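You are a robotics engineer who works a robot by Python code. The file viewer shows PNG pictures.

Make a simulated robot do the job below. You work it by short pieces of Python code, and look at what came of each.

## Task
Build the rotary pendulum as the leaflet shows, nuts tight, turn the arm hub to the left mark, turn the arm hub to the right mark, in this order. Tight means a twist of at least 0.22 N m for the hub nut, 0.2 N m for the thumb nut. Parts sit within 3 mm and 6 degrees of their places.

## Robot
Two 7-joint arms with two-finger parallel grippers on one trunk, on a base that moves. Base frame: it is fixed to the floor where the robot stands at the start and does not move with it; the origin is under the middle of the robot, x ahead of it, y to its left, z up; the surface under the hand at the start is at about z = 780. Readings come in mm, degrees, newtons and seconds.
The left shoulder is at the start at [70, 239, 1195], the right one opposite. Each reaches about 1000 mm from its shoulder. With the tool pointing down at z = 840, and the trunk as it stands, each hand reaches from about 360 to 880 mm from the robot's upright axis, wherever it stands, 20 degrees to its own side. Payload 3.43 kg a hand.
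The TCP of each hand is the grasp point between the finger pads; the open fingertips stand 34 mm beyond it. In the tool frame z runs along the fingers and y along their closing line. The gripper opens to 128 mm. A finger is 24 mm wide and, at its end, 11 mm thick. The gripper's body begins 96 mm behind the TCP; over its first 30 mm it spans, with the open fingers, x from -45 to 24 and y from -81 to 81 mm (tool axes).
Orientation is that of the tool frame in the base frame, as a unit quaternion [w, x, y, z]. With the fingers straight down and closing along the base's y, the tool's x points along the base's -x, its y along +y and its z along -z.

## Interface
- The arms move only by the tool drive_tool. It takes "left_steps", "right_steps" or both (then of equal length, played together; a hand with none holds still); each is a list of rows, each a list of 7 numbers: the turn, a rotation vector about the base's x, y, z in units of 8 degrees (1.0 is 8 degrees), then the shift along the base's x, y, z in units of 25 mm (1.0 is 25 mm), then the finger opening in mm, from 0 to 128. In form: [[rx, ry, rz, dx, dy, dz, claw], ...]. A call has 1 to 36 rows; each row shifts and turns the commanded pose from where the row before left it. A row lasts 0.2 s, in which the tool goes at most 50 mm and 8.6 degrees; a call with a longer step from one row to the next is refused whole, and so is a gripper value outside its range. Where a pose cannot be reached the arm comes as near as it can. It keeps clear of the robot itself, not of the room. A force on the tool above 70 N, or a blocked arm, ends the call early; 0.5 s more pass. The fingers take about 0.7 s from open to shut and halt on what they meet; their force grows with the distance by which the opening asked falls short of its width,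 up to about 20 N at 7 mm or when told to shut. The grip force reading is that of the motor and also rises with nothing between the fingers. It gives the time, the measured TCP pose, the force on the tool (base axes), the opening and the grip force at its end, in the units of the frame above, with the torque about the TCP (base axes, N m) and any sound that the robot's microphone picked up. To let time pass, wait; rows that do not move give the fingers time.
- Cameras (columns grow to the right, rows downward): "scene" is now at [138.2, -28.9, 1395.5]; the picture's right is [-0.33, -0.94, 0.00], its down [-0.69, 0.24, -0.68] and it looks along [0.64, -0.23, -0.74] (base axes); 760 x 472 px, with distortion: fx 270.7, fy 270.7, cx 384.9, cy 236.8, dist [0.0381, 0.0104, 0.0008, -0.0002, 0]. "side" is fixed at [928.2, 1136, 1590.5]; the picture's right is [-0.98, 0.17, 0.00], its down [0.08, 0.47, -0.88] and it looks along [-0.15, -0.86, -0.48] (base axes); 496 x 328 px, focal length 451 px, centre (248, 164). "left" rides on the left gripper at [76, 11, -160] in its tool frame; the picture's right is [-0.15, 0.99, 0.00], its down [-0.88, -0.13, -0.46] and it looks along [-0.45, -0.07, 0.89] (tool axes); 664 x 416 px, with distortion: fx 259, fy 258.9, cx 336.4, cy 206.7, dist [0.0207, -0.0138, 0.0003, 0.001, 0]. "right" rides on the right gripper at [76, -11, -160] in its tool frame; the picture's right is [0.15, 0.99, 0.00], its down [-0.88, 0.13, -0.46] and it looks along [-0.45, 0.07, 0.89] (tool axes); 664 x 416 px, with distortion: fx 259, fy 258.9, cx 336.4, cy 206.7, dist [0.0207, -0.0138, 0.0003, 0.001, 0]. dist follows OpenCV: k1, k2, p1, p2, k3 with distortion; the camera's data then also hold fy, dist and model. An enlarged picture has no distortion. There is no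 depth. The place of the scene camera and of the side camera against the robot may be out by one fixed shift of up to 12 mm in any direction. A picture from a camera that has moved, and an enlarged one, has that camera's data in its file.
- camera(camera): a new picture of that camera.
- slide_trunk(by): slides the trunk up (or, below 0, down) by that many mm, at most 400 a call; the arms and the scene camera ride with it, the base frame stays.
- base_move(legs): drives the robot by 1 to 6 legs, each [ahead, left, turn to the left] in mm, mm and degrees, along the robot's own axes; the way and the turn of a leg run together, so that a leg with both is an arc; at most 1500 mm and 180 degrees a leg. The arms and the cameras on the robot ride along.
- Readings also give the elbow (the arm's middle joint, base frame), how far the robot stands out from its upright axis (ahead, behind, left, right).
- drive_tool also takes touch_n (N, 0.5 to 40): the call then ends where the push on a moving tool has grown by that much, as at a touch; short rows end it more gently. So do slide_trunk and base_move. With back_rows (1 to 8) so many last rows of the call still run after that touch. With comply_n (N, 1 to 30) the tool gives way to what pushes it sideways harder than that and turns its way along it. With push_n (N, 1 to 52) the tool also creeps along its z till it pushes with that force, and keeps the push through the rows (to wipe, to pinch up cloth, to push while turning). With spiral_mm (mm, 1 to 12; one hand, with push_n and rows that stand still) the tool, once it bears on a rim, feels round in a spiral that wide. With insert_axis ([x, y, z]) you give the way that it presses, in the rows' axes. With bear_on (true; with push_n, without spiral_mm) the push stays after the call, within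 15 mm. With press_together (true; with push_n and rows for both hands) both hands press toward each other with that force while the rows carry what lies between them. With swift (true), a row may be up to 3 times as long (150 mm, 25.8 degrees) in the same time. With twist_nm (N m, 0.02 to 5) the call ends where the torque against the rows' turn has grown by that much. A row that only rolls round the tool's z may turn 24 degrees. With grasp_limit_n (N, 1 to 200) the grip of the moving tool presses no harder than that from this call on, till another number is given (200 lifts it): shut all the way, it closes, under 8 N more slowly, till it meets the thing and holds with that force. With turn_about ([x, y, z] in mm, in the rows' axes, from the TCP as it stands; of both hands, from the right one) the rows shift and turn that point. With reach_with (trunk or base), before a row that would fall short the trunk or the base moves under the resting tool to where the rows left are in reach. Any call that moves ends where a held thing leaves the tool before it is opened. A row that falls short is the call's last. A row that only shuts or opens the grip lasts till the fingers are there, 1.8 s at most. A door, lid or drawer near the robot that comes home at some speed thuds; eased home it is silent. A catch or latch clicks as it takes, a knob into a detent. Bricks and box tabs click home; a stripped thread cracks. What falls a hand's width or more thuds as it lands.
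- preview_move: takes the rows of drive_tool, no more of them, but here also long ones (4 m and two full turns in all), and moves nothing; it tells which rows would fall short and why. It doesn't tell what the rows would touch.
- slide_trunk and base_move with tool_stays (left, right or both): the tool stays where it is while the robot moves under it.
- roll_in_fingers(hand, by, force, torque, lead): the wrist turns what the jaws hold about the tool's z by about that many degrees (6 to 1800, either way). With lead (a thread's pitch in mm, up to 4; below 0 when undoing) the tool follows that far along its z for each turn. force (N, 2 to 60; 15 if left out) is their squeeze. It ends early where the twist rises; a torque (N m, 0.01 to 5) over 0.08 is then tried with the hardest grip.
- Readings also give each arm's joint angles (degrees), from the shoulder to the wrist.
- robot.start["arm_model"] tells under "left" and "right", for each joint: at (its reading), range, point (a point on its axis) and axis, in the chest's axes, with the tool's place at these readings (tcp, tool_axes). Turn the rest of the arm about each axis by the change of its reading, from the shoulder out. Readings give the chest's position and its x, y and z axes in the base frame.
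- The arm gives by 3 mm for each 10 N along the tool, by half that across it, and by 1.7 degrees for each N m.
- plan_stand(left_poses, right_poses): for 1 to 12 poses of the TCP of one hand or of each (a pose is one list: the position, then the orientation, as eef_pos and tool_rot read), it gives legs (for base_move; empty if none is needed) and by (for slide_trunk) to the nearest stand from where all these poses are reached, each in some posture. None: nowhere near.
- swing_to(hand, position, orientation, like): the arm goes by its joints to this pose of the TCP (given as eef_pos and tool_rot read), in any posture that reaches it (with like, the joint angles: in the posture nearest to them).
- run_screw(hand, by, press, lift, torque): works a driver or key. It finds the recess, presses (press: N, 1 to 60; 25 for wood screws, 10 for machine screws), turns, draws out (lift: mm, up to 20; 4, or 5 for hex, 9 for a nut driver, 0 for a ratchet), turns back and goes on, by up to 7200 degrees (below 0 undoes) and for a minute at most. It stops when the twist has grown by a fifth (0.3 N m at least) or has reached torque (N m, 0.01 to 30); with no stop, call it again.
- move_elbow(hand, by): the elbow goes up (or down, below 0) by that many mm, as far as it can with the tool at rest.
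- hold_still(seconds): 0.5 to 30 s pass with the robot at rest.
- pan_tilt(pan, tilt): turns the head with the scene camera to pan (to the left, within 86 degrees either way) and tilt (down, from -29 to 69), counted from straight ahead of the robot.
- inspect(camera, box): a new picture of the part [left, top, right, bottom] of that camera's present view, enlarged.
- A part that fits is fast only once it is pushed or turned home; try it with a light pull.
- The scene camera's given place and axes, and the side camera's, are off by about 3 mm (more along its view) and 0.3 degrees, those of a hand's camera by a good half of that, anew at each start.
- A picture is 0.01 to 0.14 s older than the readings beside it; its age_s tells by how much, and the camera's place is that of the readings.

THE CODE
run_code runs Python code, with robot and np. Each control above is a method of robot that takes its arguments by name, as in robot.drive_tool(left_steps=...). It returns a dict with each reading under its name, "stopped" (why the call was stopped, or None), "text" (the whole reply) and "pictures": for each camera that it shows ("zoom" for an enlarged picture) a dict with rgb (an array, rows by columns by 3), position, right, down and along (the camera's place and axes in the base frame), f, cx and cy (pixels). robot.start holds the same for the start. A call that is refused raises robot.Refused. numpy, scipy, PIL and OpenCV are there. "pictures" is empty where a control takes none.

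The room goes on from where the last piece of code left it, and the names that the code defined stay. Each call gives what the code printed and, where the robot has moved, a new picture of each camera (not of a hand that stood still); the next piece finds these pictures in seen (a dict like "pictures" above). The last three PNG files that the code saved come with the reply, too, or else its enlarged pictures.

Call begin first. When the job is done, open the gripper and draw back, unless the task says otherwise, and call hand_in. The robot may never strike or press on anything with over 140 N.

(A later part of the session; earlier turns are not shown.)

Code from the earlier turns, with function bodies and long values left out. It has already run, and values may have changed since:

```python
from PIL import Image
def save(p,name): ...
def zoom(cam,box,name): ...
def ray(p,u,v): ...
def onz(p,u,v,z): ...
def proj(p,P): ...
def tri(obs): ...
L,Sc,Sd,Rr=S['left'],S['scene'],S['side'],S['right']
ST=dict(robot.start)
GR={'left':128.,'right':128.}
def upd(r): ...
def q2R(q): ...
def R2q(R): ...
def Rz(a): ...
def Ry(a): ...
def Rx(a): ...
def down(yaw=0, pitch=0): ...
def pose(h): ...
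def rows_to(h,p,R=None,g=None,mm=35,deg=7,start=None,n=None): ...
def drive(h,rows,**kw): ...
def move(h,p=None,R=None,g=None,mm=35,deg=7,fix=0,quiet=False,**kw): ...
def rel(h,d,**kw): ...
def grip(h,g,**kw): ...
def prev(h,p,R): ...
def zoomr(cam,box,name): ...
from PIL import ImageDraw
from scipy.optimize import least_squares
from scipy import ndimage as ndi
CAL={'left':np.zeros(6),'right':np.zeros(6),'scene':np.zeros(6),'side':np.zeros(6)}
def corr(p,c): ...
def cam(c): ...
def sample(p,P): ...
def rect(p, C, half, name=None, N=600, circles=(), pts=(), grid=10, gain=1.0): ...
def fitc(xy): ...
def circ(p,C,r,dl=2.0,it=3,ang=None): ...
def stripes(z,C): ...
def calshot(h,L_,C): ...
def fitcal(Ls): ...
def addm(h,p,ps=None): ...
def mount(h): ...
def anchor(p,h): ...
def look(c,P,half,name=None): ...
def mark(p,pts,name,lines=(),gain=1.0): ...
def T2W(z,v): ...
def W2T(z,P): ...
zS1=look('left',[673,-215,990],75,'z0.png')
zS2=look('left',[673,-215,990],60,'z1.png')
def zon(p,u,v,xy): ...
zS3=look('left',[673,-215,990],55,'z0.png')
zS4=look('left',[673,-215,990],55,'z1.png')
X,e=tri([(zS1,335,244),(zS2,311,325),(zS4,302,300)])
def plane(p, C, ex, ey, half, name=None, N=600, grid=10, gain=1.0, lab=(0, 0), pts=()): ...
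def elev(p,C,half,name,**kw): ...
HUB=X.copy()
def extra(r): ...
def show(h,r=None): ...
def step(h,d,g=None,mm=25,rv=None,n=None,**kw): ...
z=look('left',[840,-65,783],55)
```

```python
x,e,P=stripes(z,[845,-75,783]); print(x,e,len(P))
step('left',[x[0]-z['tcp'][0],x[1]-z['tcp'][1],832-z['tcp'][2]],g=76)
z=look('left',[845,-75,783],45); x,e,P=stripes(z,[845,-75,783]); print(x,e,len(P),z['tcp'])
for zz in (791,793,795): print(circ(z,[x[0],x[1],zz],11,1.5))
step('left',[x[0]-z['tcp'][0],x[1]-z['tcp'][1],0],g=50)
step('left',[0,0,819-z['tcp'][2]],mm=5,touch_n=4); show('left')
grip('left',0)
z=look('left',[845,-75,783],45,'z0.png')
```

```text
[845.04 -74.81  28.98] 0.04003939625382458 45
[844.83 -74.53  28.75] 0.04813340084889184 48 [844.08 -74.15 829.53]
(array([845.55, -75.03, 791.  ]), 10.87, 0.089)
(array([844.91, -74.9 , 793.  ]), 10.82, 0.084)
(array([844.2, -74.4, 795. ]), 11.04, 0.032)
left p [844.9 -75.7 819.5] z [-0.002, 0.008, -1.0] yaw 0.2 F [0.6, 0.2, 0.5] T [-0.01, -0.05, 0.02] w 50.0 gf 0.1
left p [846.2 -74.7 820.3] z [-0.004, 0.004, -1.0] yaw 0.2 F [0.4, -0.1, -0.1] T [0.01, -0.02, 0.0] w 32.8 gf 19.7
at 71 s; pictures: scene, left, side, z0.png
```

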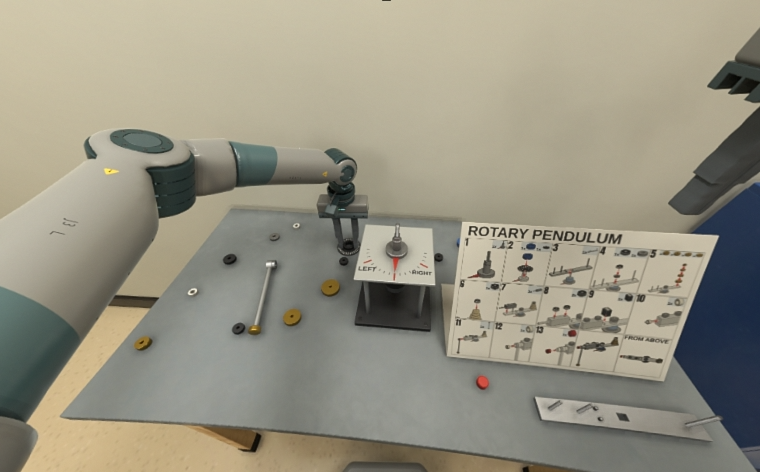

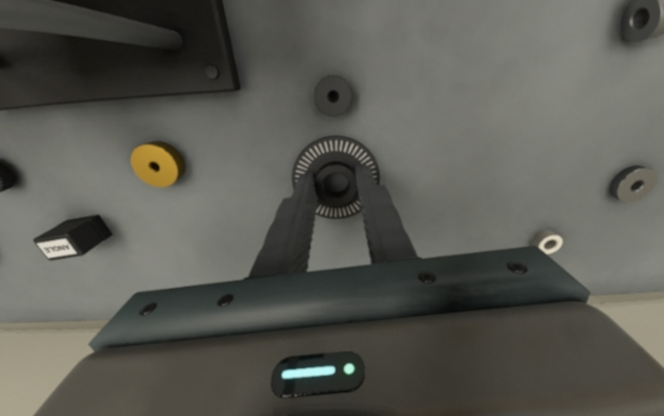

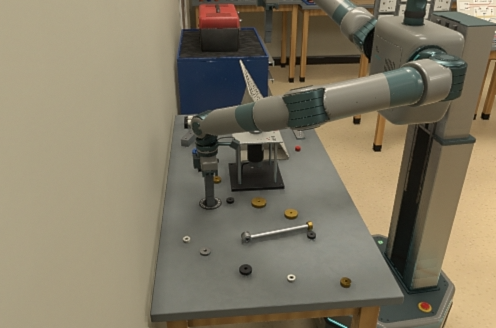

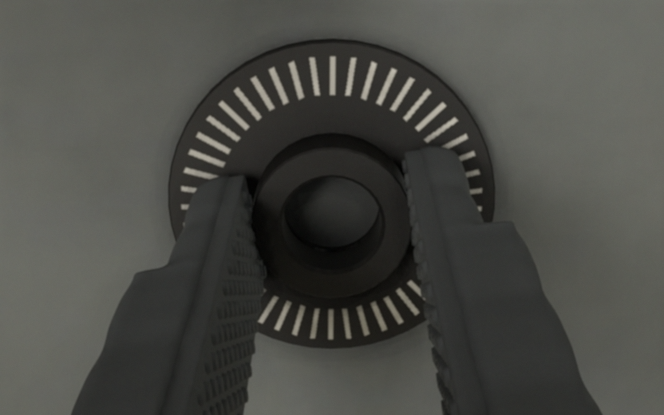

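```python
x,e,P=stripes(z,[845,-75,783]); print(W2T(z,[x[0],x[1],783]),x,len(P))
step('left',[0,0,40],mm=15)
move('left',[820,-60,1100],down(0))
move('left',[HUB[0],HUB[1],1085],down(0),fix=1)
z=look('left',HUB,35,'z0.png'); print(z['tcp'])
_=rect(z,HUB,20,'z1.png',grid=5)
```

```text
[ 0.62 -0.15 36.89] [845.29 -75.03  28.96] 28
left p [ 819.2  -60.  1099. ] z [0.002, 0.004, -1.0] yaw 0.1 F [0.1, -0.2, 1.3] T [0.01, 0.01, 0.0] w 32.8 gf 19.8
left p [ 673.8 -213.4 1085.8] z [0.002, -0.004, -1.0] yaw 0.1 F [-0.2, 1.0, -0.5] T [0.0, 0.04, -0.03] w 32.8 gf 20.2
[ 673.45 -214.03 1086.18]
at 77 s; pictures: scene, left, side, z0.png, z1.png
```

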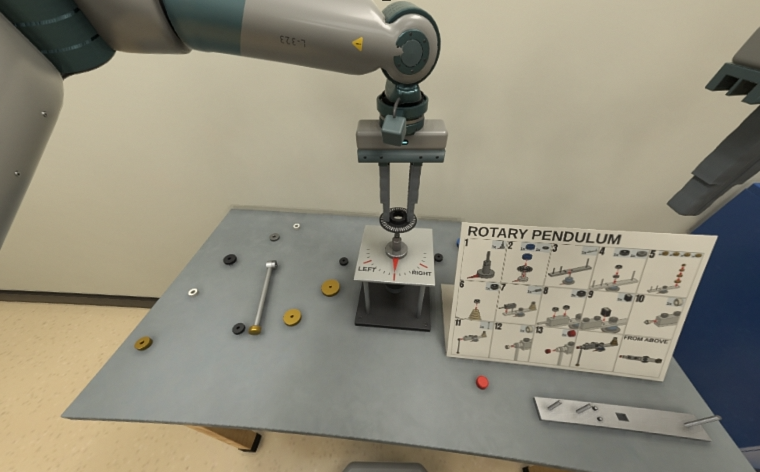

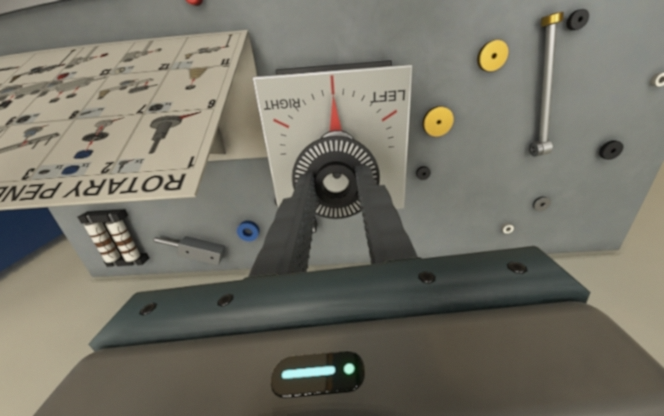

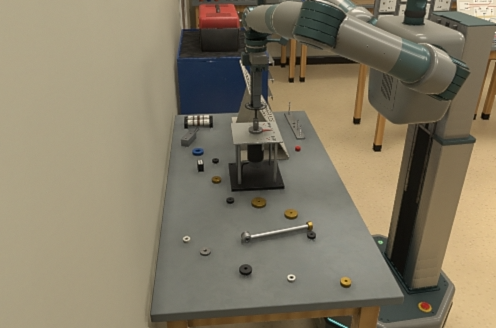

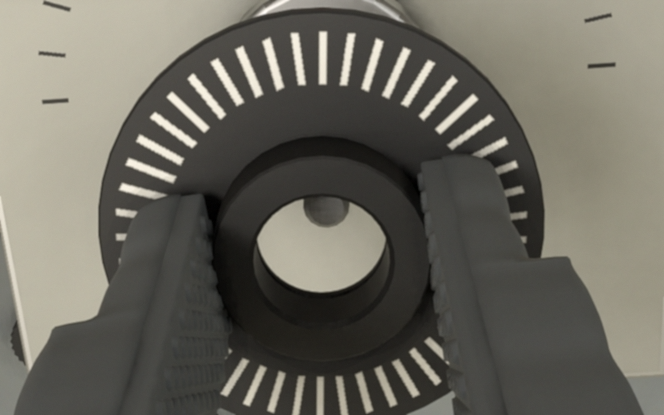

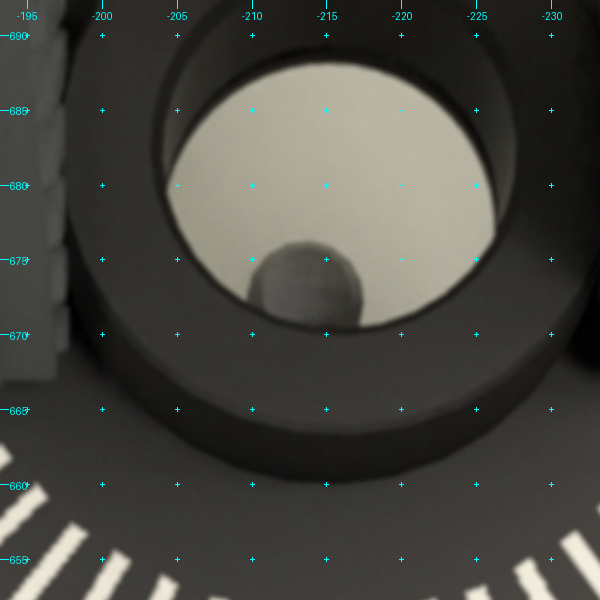

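```python
step('left',[-0.2,0.5,0])
step('left',[0,0,-40],mm=4,touch_n=3); show('left')
z=look('left',[HUB[0],HUB[1],1015],35,'z0.png')
if not ST['stopped']:
    step('left',[0,0,-42],mm=3,touch_n=3); show('left')
z=look('scene',[HUB[0],HUB[1],990],60,'z1.png')
```

```text
left p [ 672.4 -213.5 1047.6] z [0.0, -0.004, -1.0] yaw 0.1 F [-1.0, -0.3, -0.1] T [0.02, 0.01, 0.0] w 32.8 gf 19.7
   >> stopped in row 14 (left hand): the force on the tool changed by as much as was asked; the commanded pose now lies on the row's line, as far along as the tool got
left p [ 673.1 -214.1 1007.1] z [0.0, -0.002, -1.0] yaw 0.2 F [-0.8, 0.7, 0.4] T [-0.02, 0.03, 0.01] w 32.8 gf 19.7
at 84 s; pictures: scene, left, side, z0.png, z1.png
```

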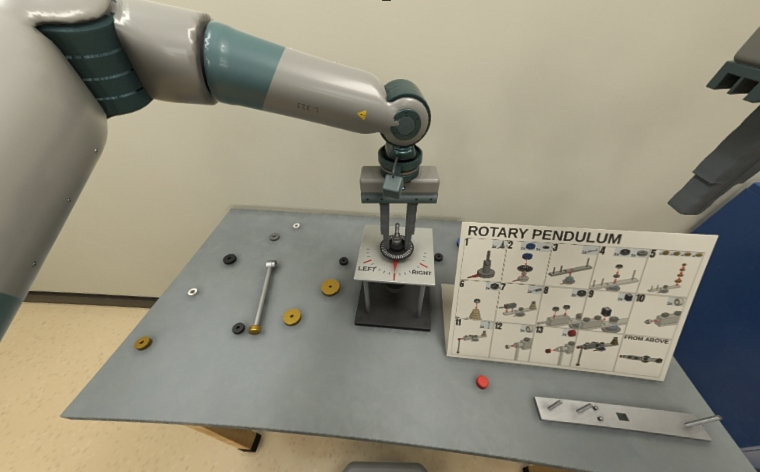

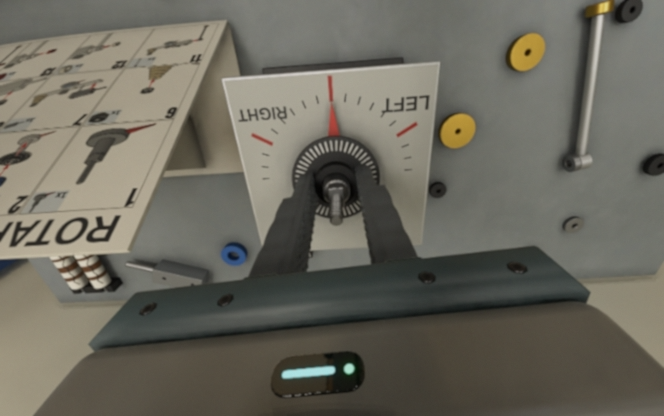

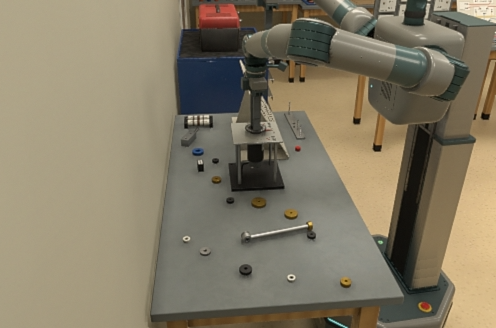

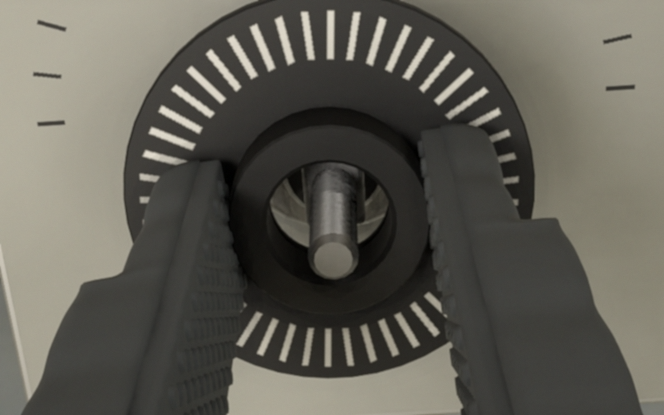

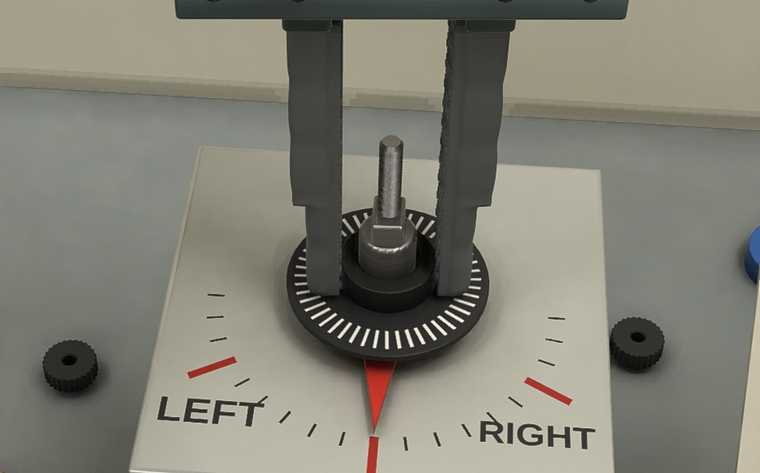

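```python
pL=cam('left'); pS=cam('scene')
grip('left',50); step('left',[0,0,85],mm=15)
z=look('left',[HUB[0],HUB[1],970],45); x,e,P=stripes(z,[HUB[0],HUB[1],970]); print('disc',x,e,len(P))
move('left',[640,80,1120],down(0))
pR=cam('right'); save(pR,'z0.png')
print(tri([(pL,130,252),(pS,461,222),(pR,478,253)]))
print(tri([(pS,718,235),(pR,178,180),(Rr,0,216)]))
print(ST['right_elbow'],ST['right_joint angles'])
for p in ([855,-434,1150],[855,-434,815]): prev('right',p,down(0))
print(robot.plan_stand(right_poses=[[885,-550,815,0,0,1,0],[855,-434,815,0,0,1,0]]))
```

```text
left p [ 673.3 -214.2 1007.2] z [0.0, -0.002, -1.0] yaw 0.2 F [0.9, 0.3, 0.6] T [-0.01, -0.02, -0.02] w 49.7 gf 0.1
disc [ 672.77 -213.9    28.97] 0.04628420236668518 46
left p [ 639.6   79.8 1117.1] z [0.002, 0.004, -1.0] yaw -0.2 F [-0.4, -0.3, 0.9] T [0.0, -0.01, 0.0] w 49.7 gf 0.0
(array([ 673.96, -336.7 , 1047.52]), [5.0, 8.12, 11.56])
(array([ 627.44, -747.14, 1055.58]), [11.74, 1.85, 9.95])
[337.4, -804.9, 1354.4] [141.1, 64.6, -112.2, 119.1, -59.9, 101.2, -126.6]
every row is in reach
every row is in reach
{'stopped': None, 'text': 'legs: [[150.0, 0.0, 0.0]]\nby: 0.0', 'legs': [[150.0, 0.0, 0.0]], 'by': 0.0, 'pictures': {}}
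at 89 s; pictures: scene, left, side, z0.png
```

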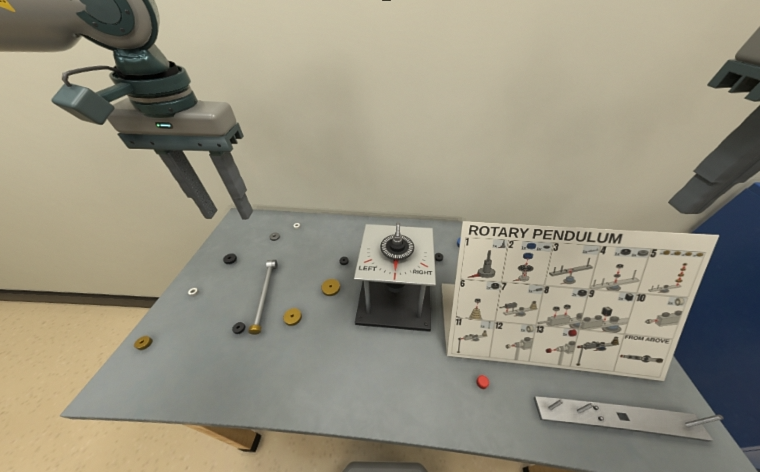

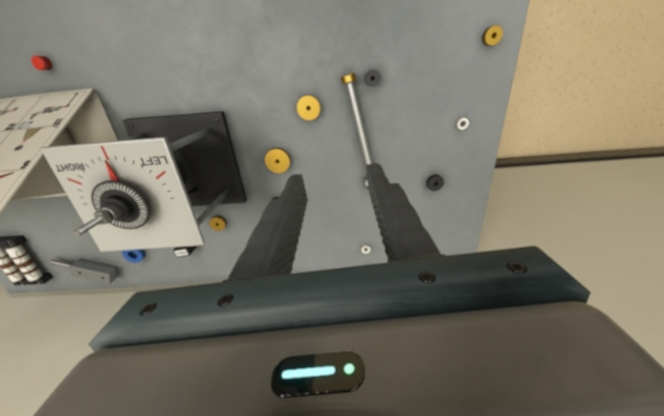

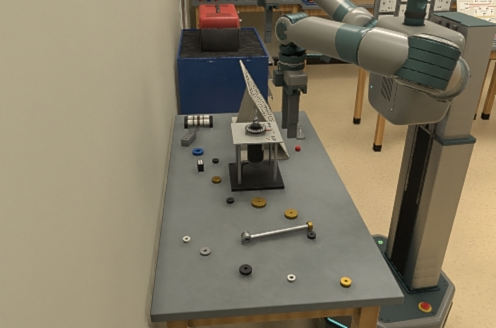

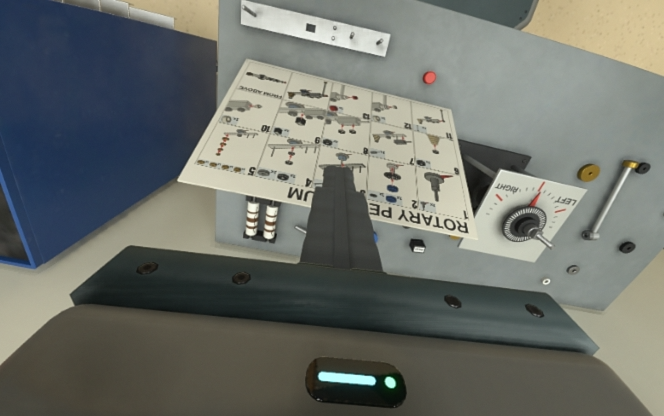

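```python
E1,e1=tri([(pL,130,252),(pS,461,222),(pR,478,239)]); E2,e2=tri([(pS,718,235),(pR,178,180)]); print(E1,e1,E2,e2)
move('left',[600,200,1130],down(0),quiet=True)
calR=[]; Ch=[672.5,-213.6,970]
move('right',[620,-300,1200],down(0),g=90,quiet=True)
for p,yaw in [([673,-213,1090],0),([640,-200,1160],0),([700,-230,1130],0),([673,-213,1100],-45),([673,-213,1090],-90),([690,-180,1150],-90),([673,-213,1100],-135),([673,-213,1090],-180),([690,-230,1150],-180),([673,-213,1095],-180),([673,-213,1090],-90),([673,-213,1090],0)]:
    move('right',p,down(yaw),quiet=True)
    try: calshot('right',calR,Ch)
    except Exception as e: print('fail',e)
print(mount('right')[0],mount('right')[1].as_matrix().T*1000,mount('left')[0])
xR=fitcal(calR)
```

```text
[ 667.65 -336.83 1044.61] [3.99, 4.02, 2.89] [ 618.81 -743.22 1064.12] [6.25, 6.25]
[ 671.18 -213.14   29.27] 0.049 46
[ 671.06 -212.69   29.19] 0.05 45
[ 671.32 -212.6    29.2 ] 0.042 48
[ 672.15 -212.25   29.24] 0.041 47
[ 673.05 -212.99   29.28] 0.043 46
[ 673.09 -212.69   29.28] 0.04 45
[ 673.94 -212.62   29.23] 0.043 46
[ 673.78 -214.29   29.29] 0.042 45
[ 673.86 -214.79   29.18] 0.041 46
[ 673.05 -213.33   29.19] 0.044 46
[ 673.69 -212.87   29.35] 0.046 47
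[ 672.15 -211.85   29.28] 0.044 46
[  75.94  -11.4  -159.08] [[ 145.52  989.35   -0.02]
 [-880.63  129.52 -455.75]
 [-450.9    66.34  890.11]] [  75.84   11.08 -159.25]
[  -0.55    0.91    0.46   -0.09   -0.06   -0.01  672.53 -213.43  972.58
   29.02]
[[-0.42 -0.49  0.08 -0.19 -0.24 -0.09  0.19  0.31  0.3  -0.44  0.44  0.56]
 [-0.43  0.06 -0.06 -0.02 -0.49 -0.19  0.65 -0.13 -0.71  0.86 -0.39  0.85]
 [-0.   -0.02 -0.05 -0.01  0.02  0.06 -0.02  0.02 -0.04 -0.06  0.09  0.01]]
sd [0.71 0.97 1.38 0.13 0.13 0.16 0.16 0.16 2.13 0.15]
at 115 s; pictures: scene, right, left, side, 206_zoom.png, 209_zoom.png, 212_zoom.png
```

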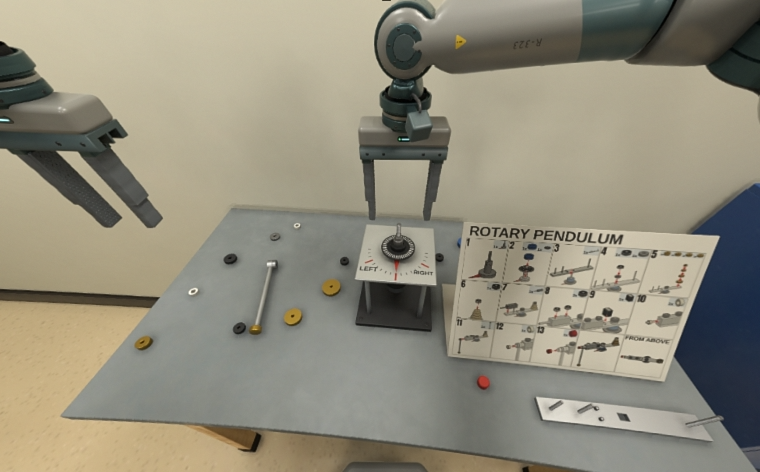

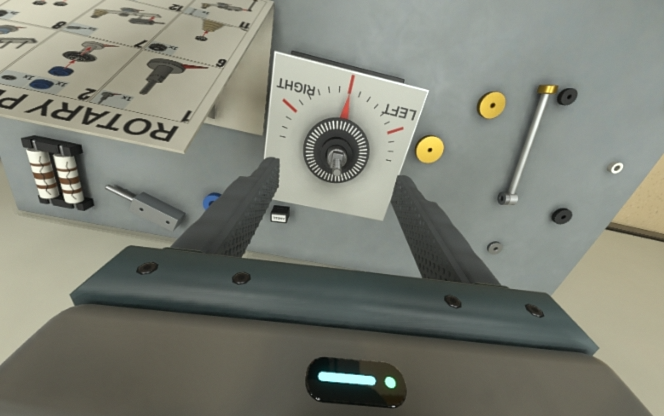

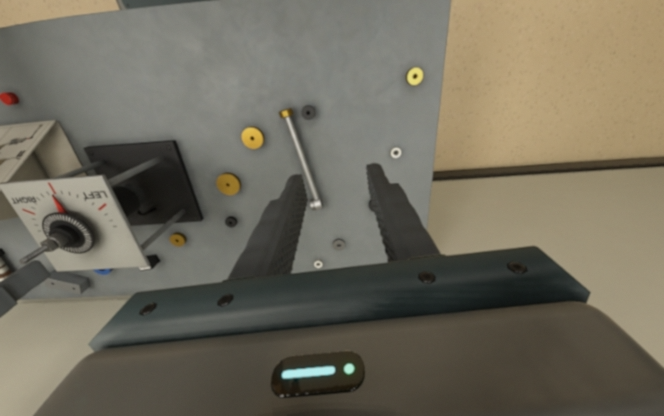

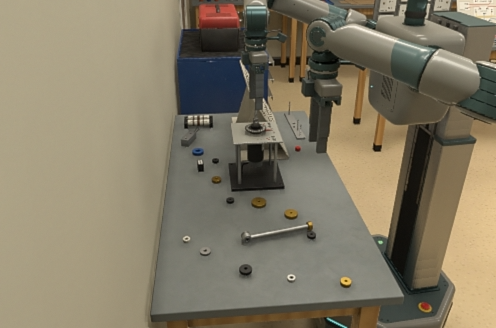

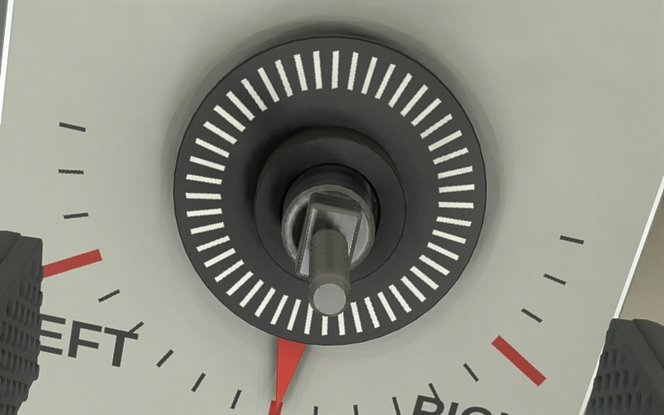

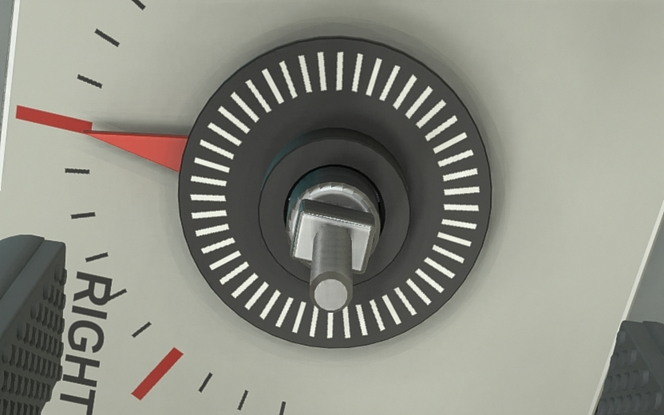

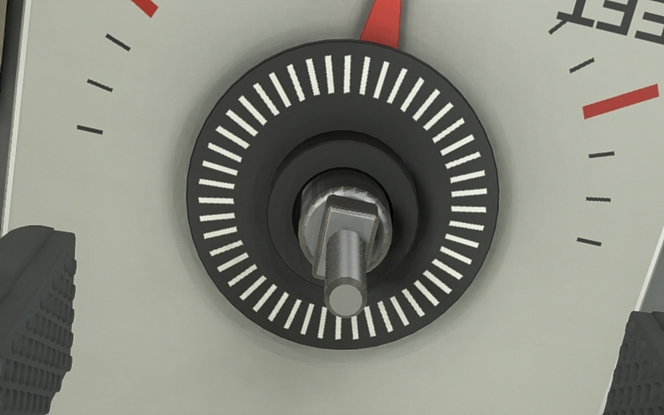

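```python
def fitcal(Ls,z0=None,r0=None):
    obs=[]
    for z,P,zz,ps in Ls:
        uv=proj(z,np.c_[P,np.full(len(P),zz)]); obs.append((z,uv))
    def per(x):
        out=[]
        for z,uv in obs:
            q=corr(z,x[:6]); 
            d=q['along']+((uv[:,0]-q['cx'])/q['f'])[:,None]*q['right']+((uv[:,1]-q['cy'])/q['f'])[:,None]*q['down']
            W=q['position']+d*((x[8]-q['position'][2])/d[:,2])[:,None]
            A=np.c_[2*W[:,:2],np.ones(len(W))]; s=np.linalg.lstsq(A,(W[:,:2]**2).sum(1),rcond=None)[0]
            out.append([s[0]-x[6],s[1]-x[7],np.sqrt(s[2]+s[0]**2+s[1]**2)-x[9]])
        return np.array(out)
    def res(x):
        o=per(x); return np.r_[(o/[0.45,0.45,0.05]).ravel(),x[:3]/1.5,x[3:6]/0.17,(x[8]-z0)/0.3,(x[9]-r0)/0.03]
    x0=np.r_[np.zeros(6),Ls[0][1].mean(0),Ls[0][2],28.8]
    r=least_squares(res,x0); print(r.x); print(per(r.x).T); 
    return r.x
xR=fitcal(calR,970.3,28.95); CAL['right']=xR[:6].copy()
EA=np.array([672,-330,1062.]); EB=np.array([628,-765,1062.])
def clear(h):
    t,R=pose(h); w=t-R.apply([0,0,236]); e=np.array(ST[h+'_elbow'])
    s=np.linspace(0,1,40)[:,None]; A=e+s*(w-e); B=EA+s*(EB-EA)
    d=np.linalg.norm(A[:,None]-B[None],axis=2).min(); print('elbow',e,'forearm axis to leaflet edge %.0f'%d); return d
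move('right',[700,-300,1160],down(0),g=70,quiet=True)
move('right',[850,-434,1140],down(0)); clear('right')
move('right',[850,-434,980],down(0)); clear('right')
```

```text
[  -0.5    -0.06    2.96   -0.07   -0.07   -0.02  672.53 -213.43  970.41
   28.96]
[[-0.42 -0.54  0.12 -0.19 -0.22 -0.07  0.18  0.31  0.32 -0.47  0.43  0.55]
 [-0.44  0.06 -0.08 -0.04 -0.49 -0.13  0.65 -0.13 -0.71  0.86 -0.4   0.86]
 [-0.   -0.01 -0.04 -0.01  0.02  0.07 -0.02  0.02 -0.03 -0.06  0.09  0.01]]
right p [ 852.8 -432.7 1138.5] z [0.0, -0.002, -1.0] yaw -0.0 F [0.2, -0.2, 0.1] T [-0.01, 0.01, 0.01] w 70.6 gf 0.0
elbow [ 561.3 -612.3 1329.3] forearm axis to leaflet edge 277
right p [ 849.5 -436.2  981.9] z [0.002, -0.004, -1.0] yaw -0.1 F [0.1, 1.2, -0.4] T [-0.02, -0.02, 0.03] w 70.6 gf 0.0
elbow [ 569.4 -632.2 1261.4] forearm axis to leaflet edge 185
at 120 s; pictures: scene, right, side
```

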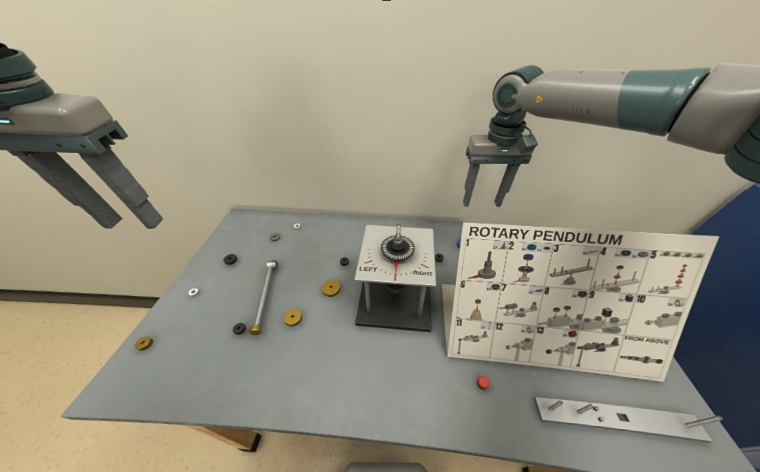

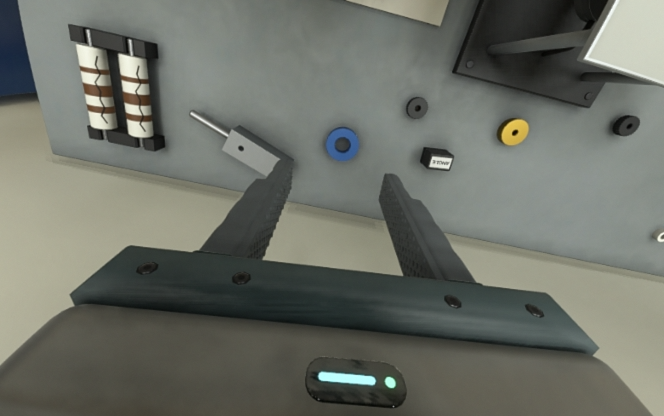

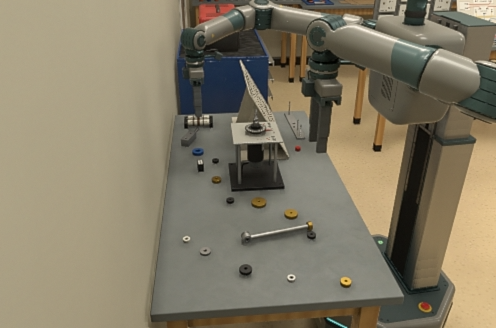

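```python
r=upd(robot.move_elbow(hand='right',by=100)); extra(r); show('right'); clear('right')
move('right',[850,-434,880],down(0)); clear('right')
def cyl(p,C,r,zb,dl=2.5,name=None,rin=None,ang=None):
    # top circle at trial height, then the height from the near bottom edge
    C=np.array(C,float)
    for it in range(3):
        C,r,e=circ(p,C,r,dl if it==0 else 1.0,ang=ang)
        d=p['position'][:2]-C[:2]; a0=np.arctan2(d[1],d[0]); a=a0+np.radians(np.arange(-35,36,3))
        U=np.stack([np.cos(a),np.sin(a),0*a],1); hs=np.arange(3,C[2]-zb+10,0.1)
        P=C+U[:,None,:]*r-hs[None,:,None]*np.array([0,0,1.])
        g=np.linalg.norm(ndi.gaussian_filter1d(sample(p,P),4,axis=1,order=1),axis=2).mean(0)
        k=hs>max(4,0.5*(C[2]-zb)); h=hs[k][g[k].argmax()]
        # rescale about the camera so that the bottom lies at zb
        o=p['position']; s=(zb-o[2])/(C[2]-h-o[2]); C=o+(C-o)*s; r*=s
    if name:
        a=np.radians(np.arange(0,360,5)); U=np.stack([np.cos(a),np.sin(a),0*a],1)
        mark(p,[C],name,lines=[C+U*r,C+U*r-[0,0,C[2]-zb]],gain=1.5)
    return C,round(float(r),2),e
z=look('right',[856,-436,790],35); _=rect(z,[856,-436,794],35,'z0.png')
zblk=look('right',[880,-565,795],75); _=rect(zblk,[880,-565,804],75,'z1.png')
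zsn=look('right',[830,-330,795],65); _=rect(zsn,[830,-330,795],65,'z2.png')
```

```text
right p [ 849.  -435.7  982.1] z [0.002, -0.002, -1.0] yaw -0.1 F [0.3, 0.4, -0.6] T [0.02, -0.01, -0.01] w 70.6 gf 0.1
elbow [ 567.  -584.2 1352.6] forearm axis to leaflet edge 223
right p [ 849.3 -434.4  881.6] z [0.002, -0.004, -1.0] yaw -0.1 F [0.7, 0.2, 0.1] T [0.01, 0.01, 0.04] w 70.6 gf 0.0
elbow [ 581.6 -604.5 1255.4] forearm axis to leaflet edge 139
at 123 s; pictures: scene, right, side, z0.png, z1.png, z2.png
```

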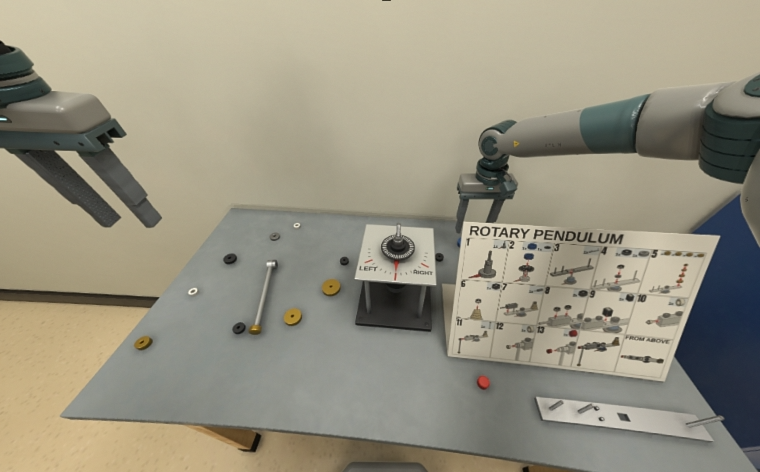

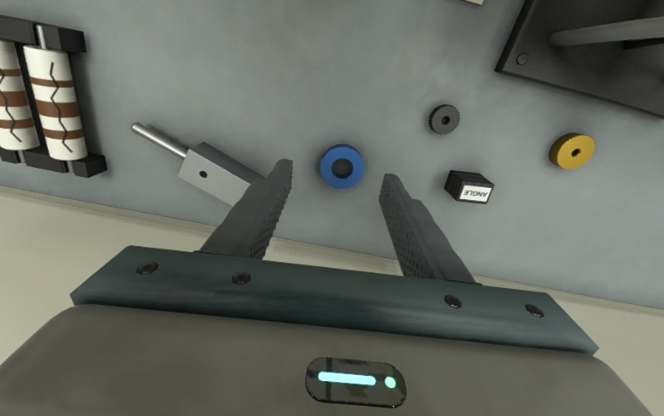

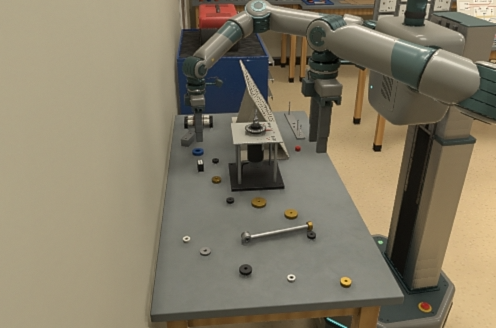

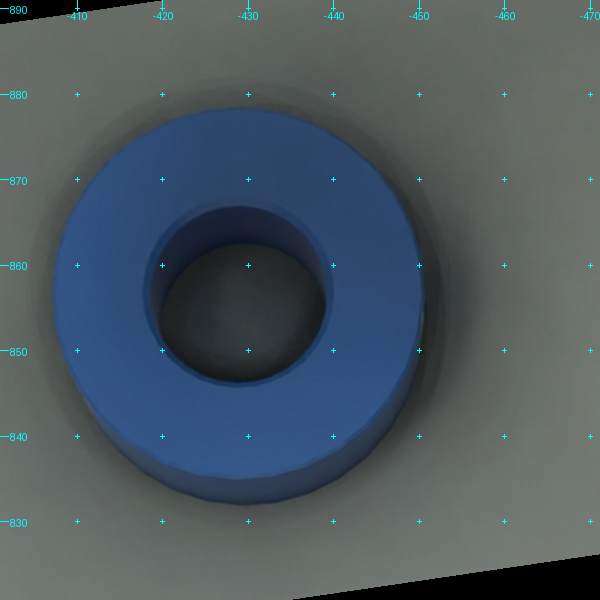

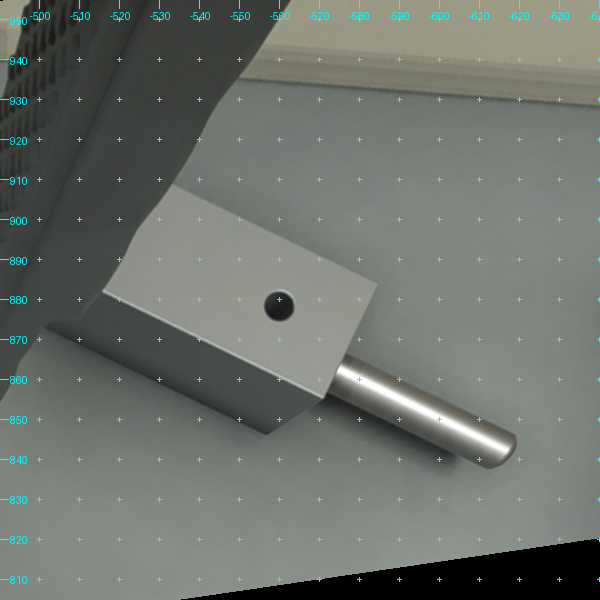

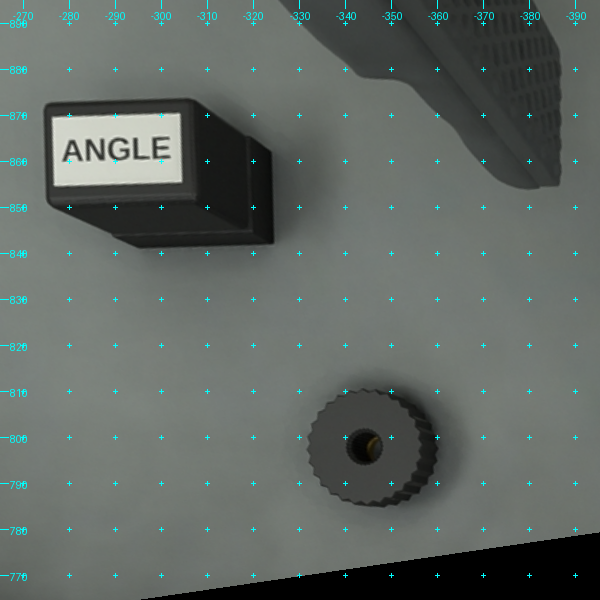

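```python
C,rr,e=cyl(z,[856.7,-428.8,794],21.7,780); print(C,rr,e)
step('right',[C[0]-z['tcp'][0],C[1]-z['tcp'][1],845-z['tcp'][2]],g=70); clear('right')
r=upd(robot.move_elbow(hand='right',by=100)); extra(r); show('right'); clear('right')
z=look('right',C,35); C,rr,e=cyl(z,C,rr,780,name='z0.png'); print(C,rr,e,z['tcp'])
C2,r2,e=circ(z,[C[0],C[1],794],rr,1.0); print(C2,r2,e)
step('right',[C2[0]-z['tcp'][0],C2[1]-z['tcp'][1],828-z['tcp'][2]],g=58); d=clear('right')
if d>95:
    step('right',[0,0,817-pose('right')[0][2]],mm=5,touch_n=4); show('right'); clear('right')
    grip('right',0)
    z=look('right',C,35,'z1.png')
```

```text
[ 856.97 -428.73  793.3 ] 21.71 0.049
elbow [ 592.8 -590.2 1229.7] forearm axis to leaflet edge 116
   >> right hand out of reach, approached as far as the arm can: row 1
right p [ 856.6 -427.   845.3] z [-0.0, 0.006, -1.0] yaw 0.3 F [-0.7, -0.7, 0.1] T [0.01, -0.01, 0.02] w 70.6 gf 0.0
elbow [ 599.9 -555.5 1275.3] forearm axis to leaflet edge 136
[ 857.95 -428.58  793.21] 21.83 0.048 [ 856.26 -427.6   845.64]
[ 857.67 -428.63  794.  ] 21.74 0.048
elbow [ 604.4 -555.9 1259.5] forearm axis to leaflet edge 125
right p [ 857.6 -428.3  816.4] z [-0.0, 0.006, -1.0] yaw 0.3 F [0.4, 0.7, 0.0] T [0.0, 0.02, -0.03] w 58.3 gf 0.1
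elbow [ 601.7 -566.2 1239. ] forearm axis to leaflet edge 112
right p [ 858.2 -429.   814.8] z [-0.004, 0.002, -1.0] yaw 0.5 F [0.5, 0.2, -1.2] T [0.0, 0.03, -0.02] w 42.4 gf 19.9
at 129 s; pictures: scene, right, side, z0.png, z1.png
```

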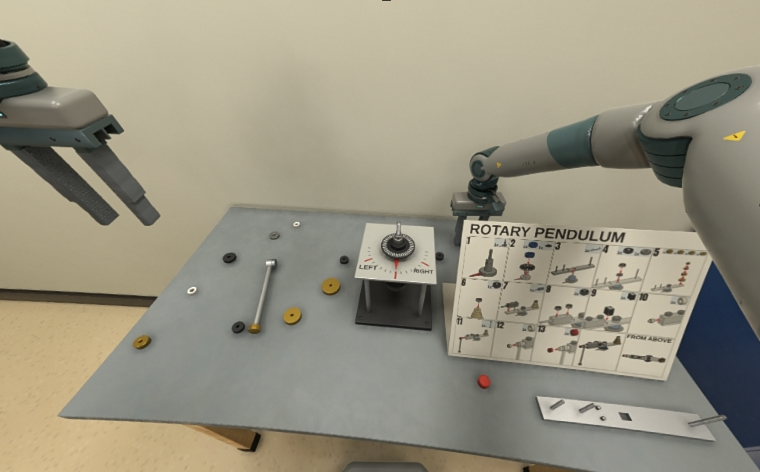

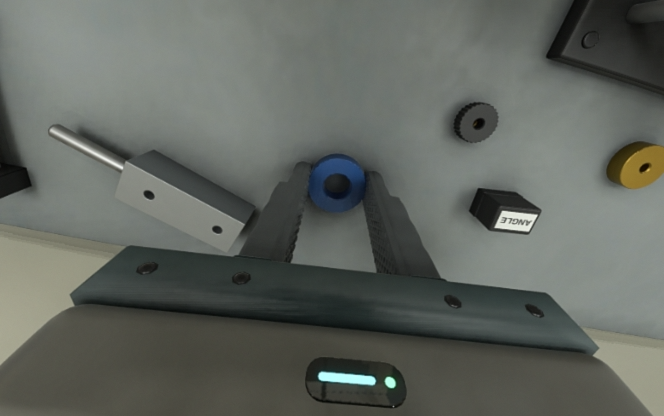

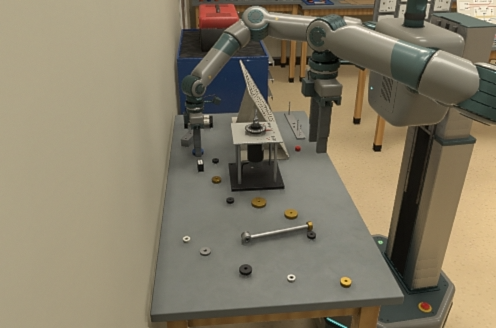

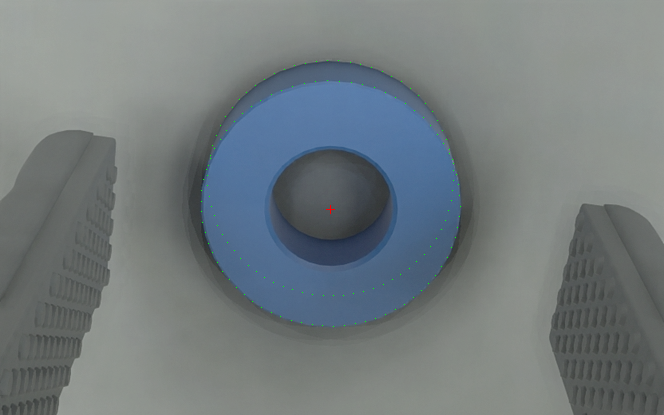

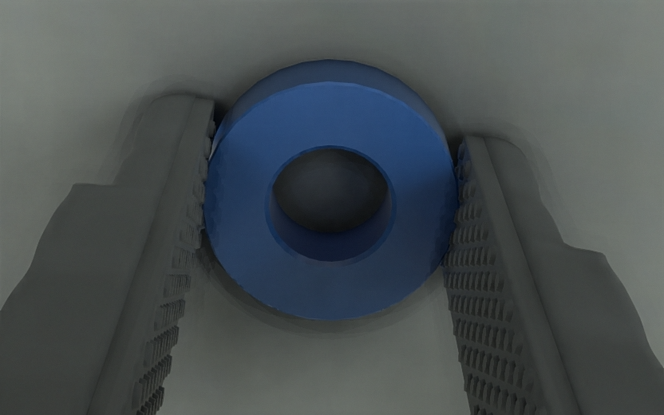

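```python
C2,r2,e=circ(z,[857.7,-428.6,794],11.2,1.0); print(C2,r2,e,z['tcp']); inh=W2T(z,C2); print('in hand',inh)
zblk2=look('right',[885,-545,805],75); zsn2=look('right',[830,-330,795],65)
step('right',[0,0,40],mm=15); clear('right')
move('right',[840,-420,1130],down(0),quiet=True)
move('right',[HUB[0],-213.4,1120],down(0),quiet=True)
move('right',[HUB[0],-213.4,1050+25],down(0),fix=1)
z=look('right',HUB,35,'z0.png'); print(z['tcp'],T2W(z,inh))
_=rect(z,HUB,20,'z1.png',grid=5)
```

```text
[ 857.84 -429.1   794.  ] 11.12 0.006 [ 857.99 -429.04  814.91]
in hand [ 0.03 -0.13 20.91]
elbow [ 592.8 -593.1 1235.9] forearm axis to leaflet edge 124
right p [ 674.2 -214.1 1074.4] z [-0.004, -0.002, -1.0] yaw -0.2 F [0.3, 0.2, -0.2] T [0.01, -0.03, -0.01] w 42.4 gf 20.1
[ 673.2  -214.08 1074.49] [ 673.08 -214.23 1053.58]
at 136 s; pictures: scene, right, side, z0.png, z1.png
```

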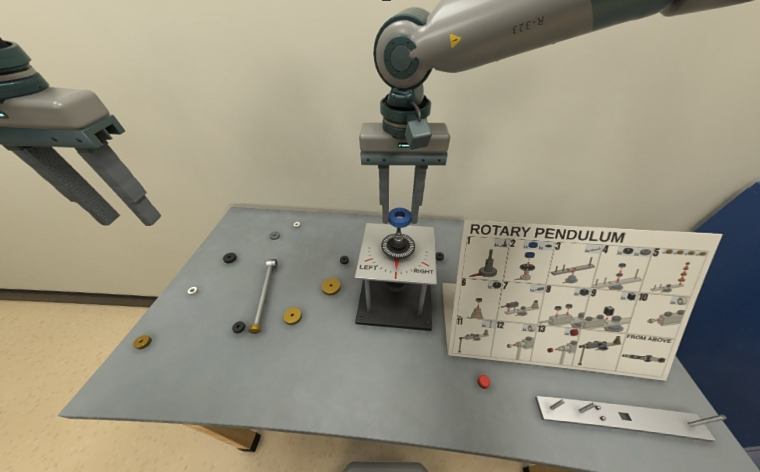

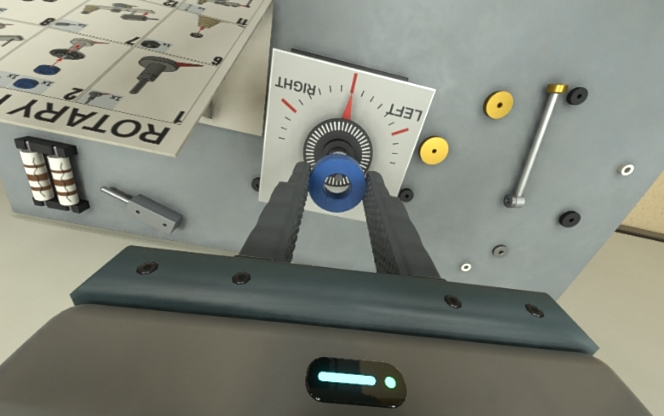

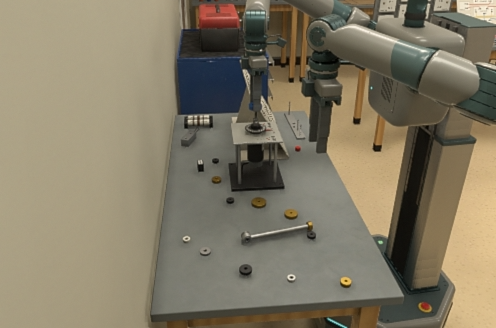

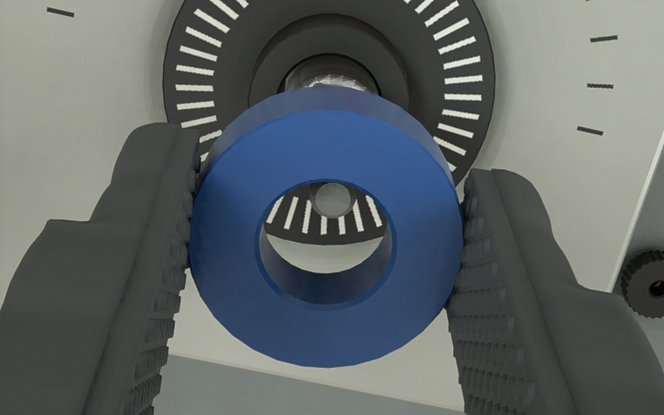

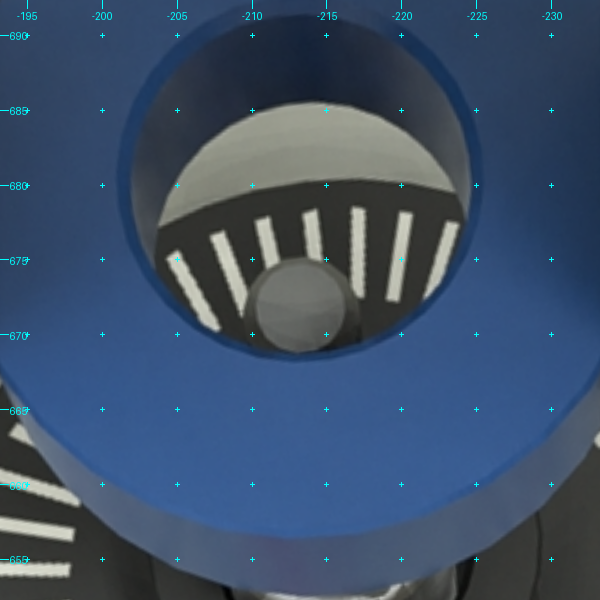

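```python
step('right',[-1.0,1.0,-28],mm=7)
z=look('right',HUB,35,'z0.png'); Ct,rt,e=circ(z,HUB,2.9,1.0); print(Ct,rt,e,T2W(z,inh))
d=Ct-T2W(z,inh); 
if np.linalg.norm(d[:2])<2.5:
    step('right',[d[0],d[1],0])
    step('right',[0,0,-34],mm=2.5,touch_n=3); show('right')
z=look('scene',[HUB[0],HUB[1],990],60,'z1.png')
```

```text
[ 672.93 -212.65 1035.78] 2.98 0.004 [ 671.05 -212.8  1027.77]
   >> stopped in row 7 (right hand): the force on the tool changed by as much as was asked; the commanded pose now lies on the row's line, as far along as the tool got
right p [ 673.1 -212.3 1037.9] z [-0.004, -0.002, -1.0] yaw -0.2 F [0.0, 0.1, 0.2] T [0.02, -0.02, 0.02] w 42.4 gf 20.4
at 139 s; pictures: scene, right, side, z0.png, z1.png
```

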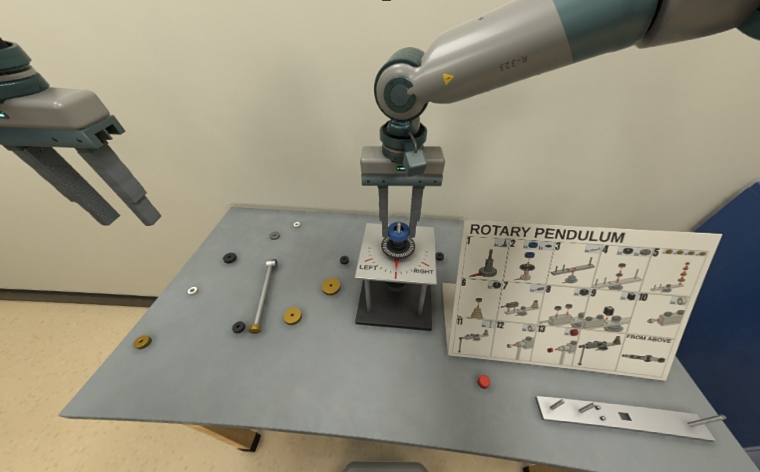

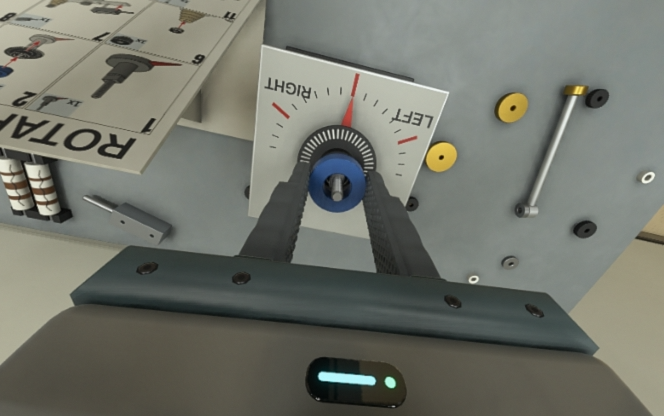

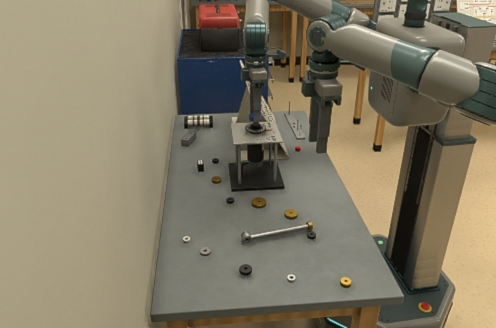

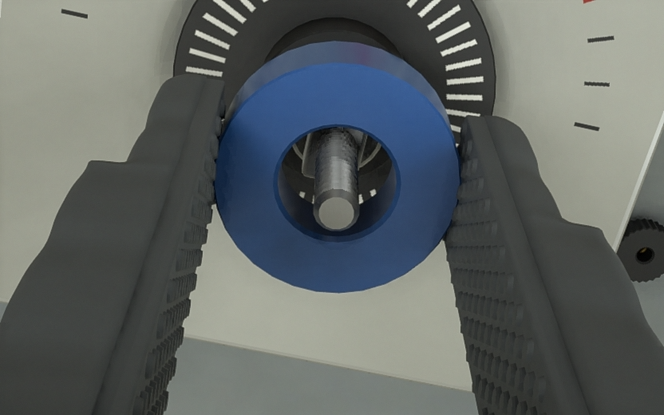

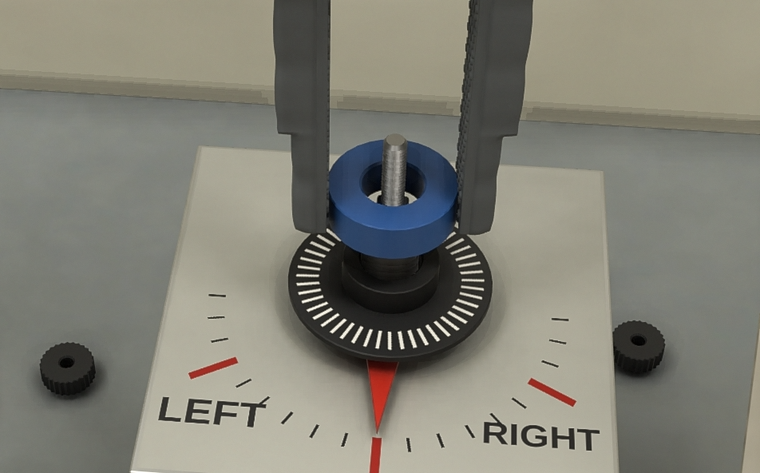

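```python
z=look('right',[HUB[0],HUB[1],1015],25,'z0.png'); Ct,rt,e=circ(z,HUB,2.9,1.0); print(Ct,rt,e,T2W(z,inh),z['tcp'])
print(circ(z,T2W(z,inh),11.1,1.0))
Cb=T2W(z,inh+[0,0,14])
_=rect(z,Cb,16,'z1.png',grid=2,circles=[(Cb[0],Cb[1],10.3)],gain=1.6)
```

```text
[ 672.19 -212.98 1035.78] 3.07 0.054 [ 672.79 -212.97 1016.87] [ 672.91 -212.82 1037.78]
(array([ 672.83, -212.95, 1016.87]), 11.13, 0.003)
at 139 s; pictures: z0.png, z1.png
```

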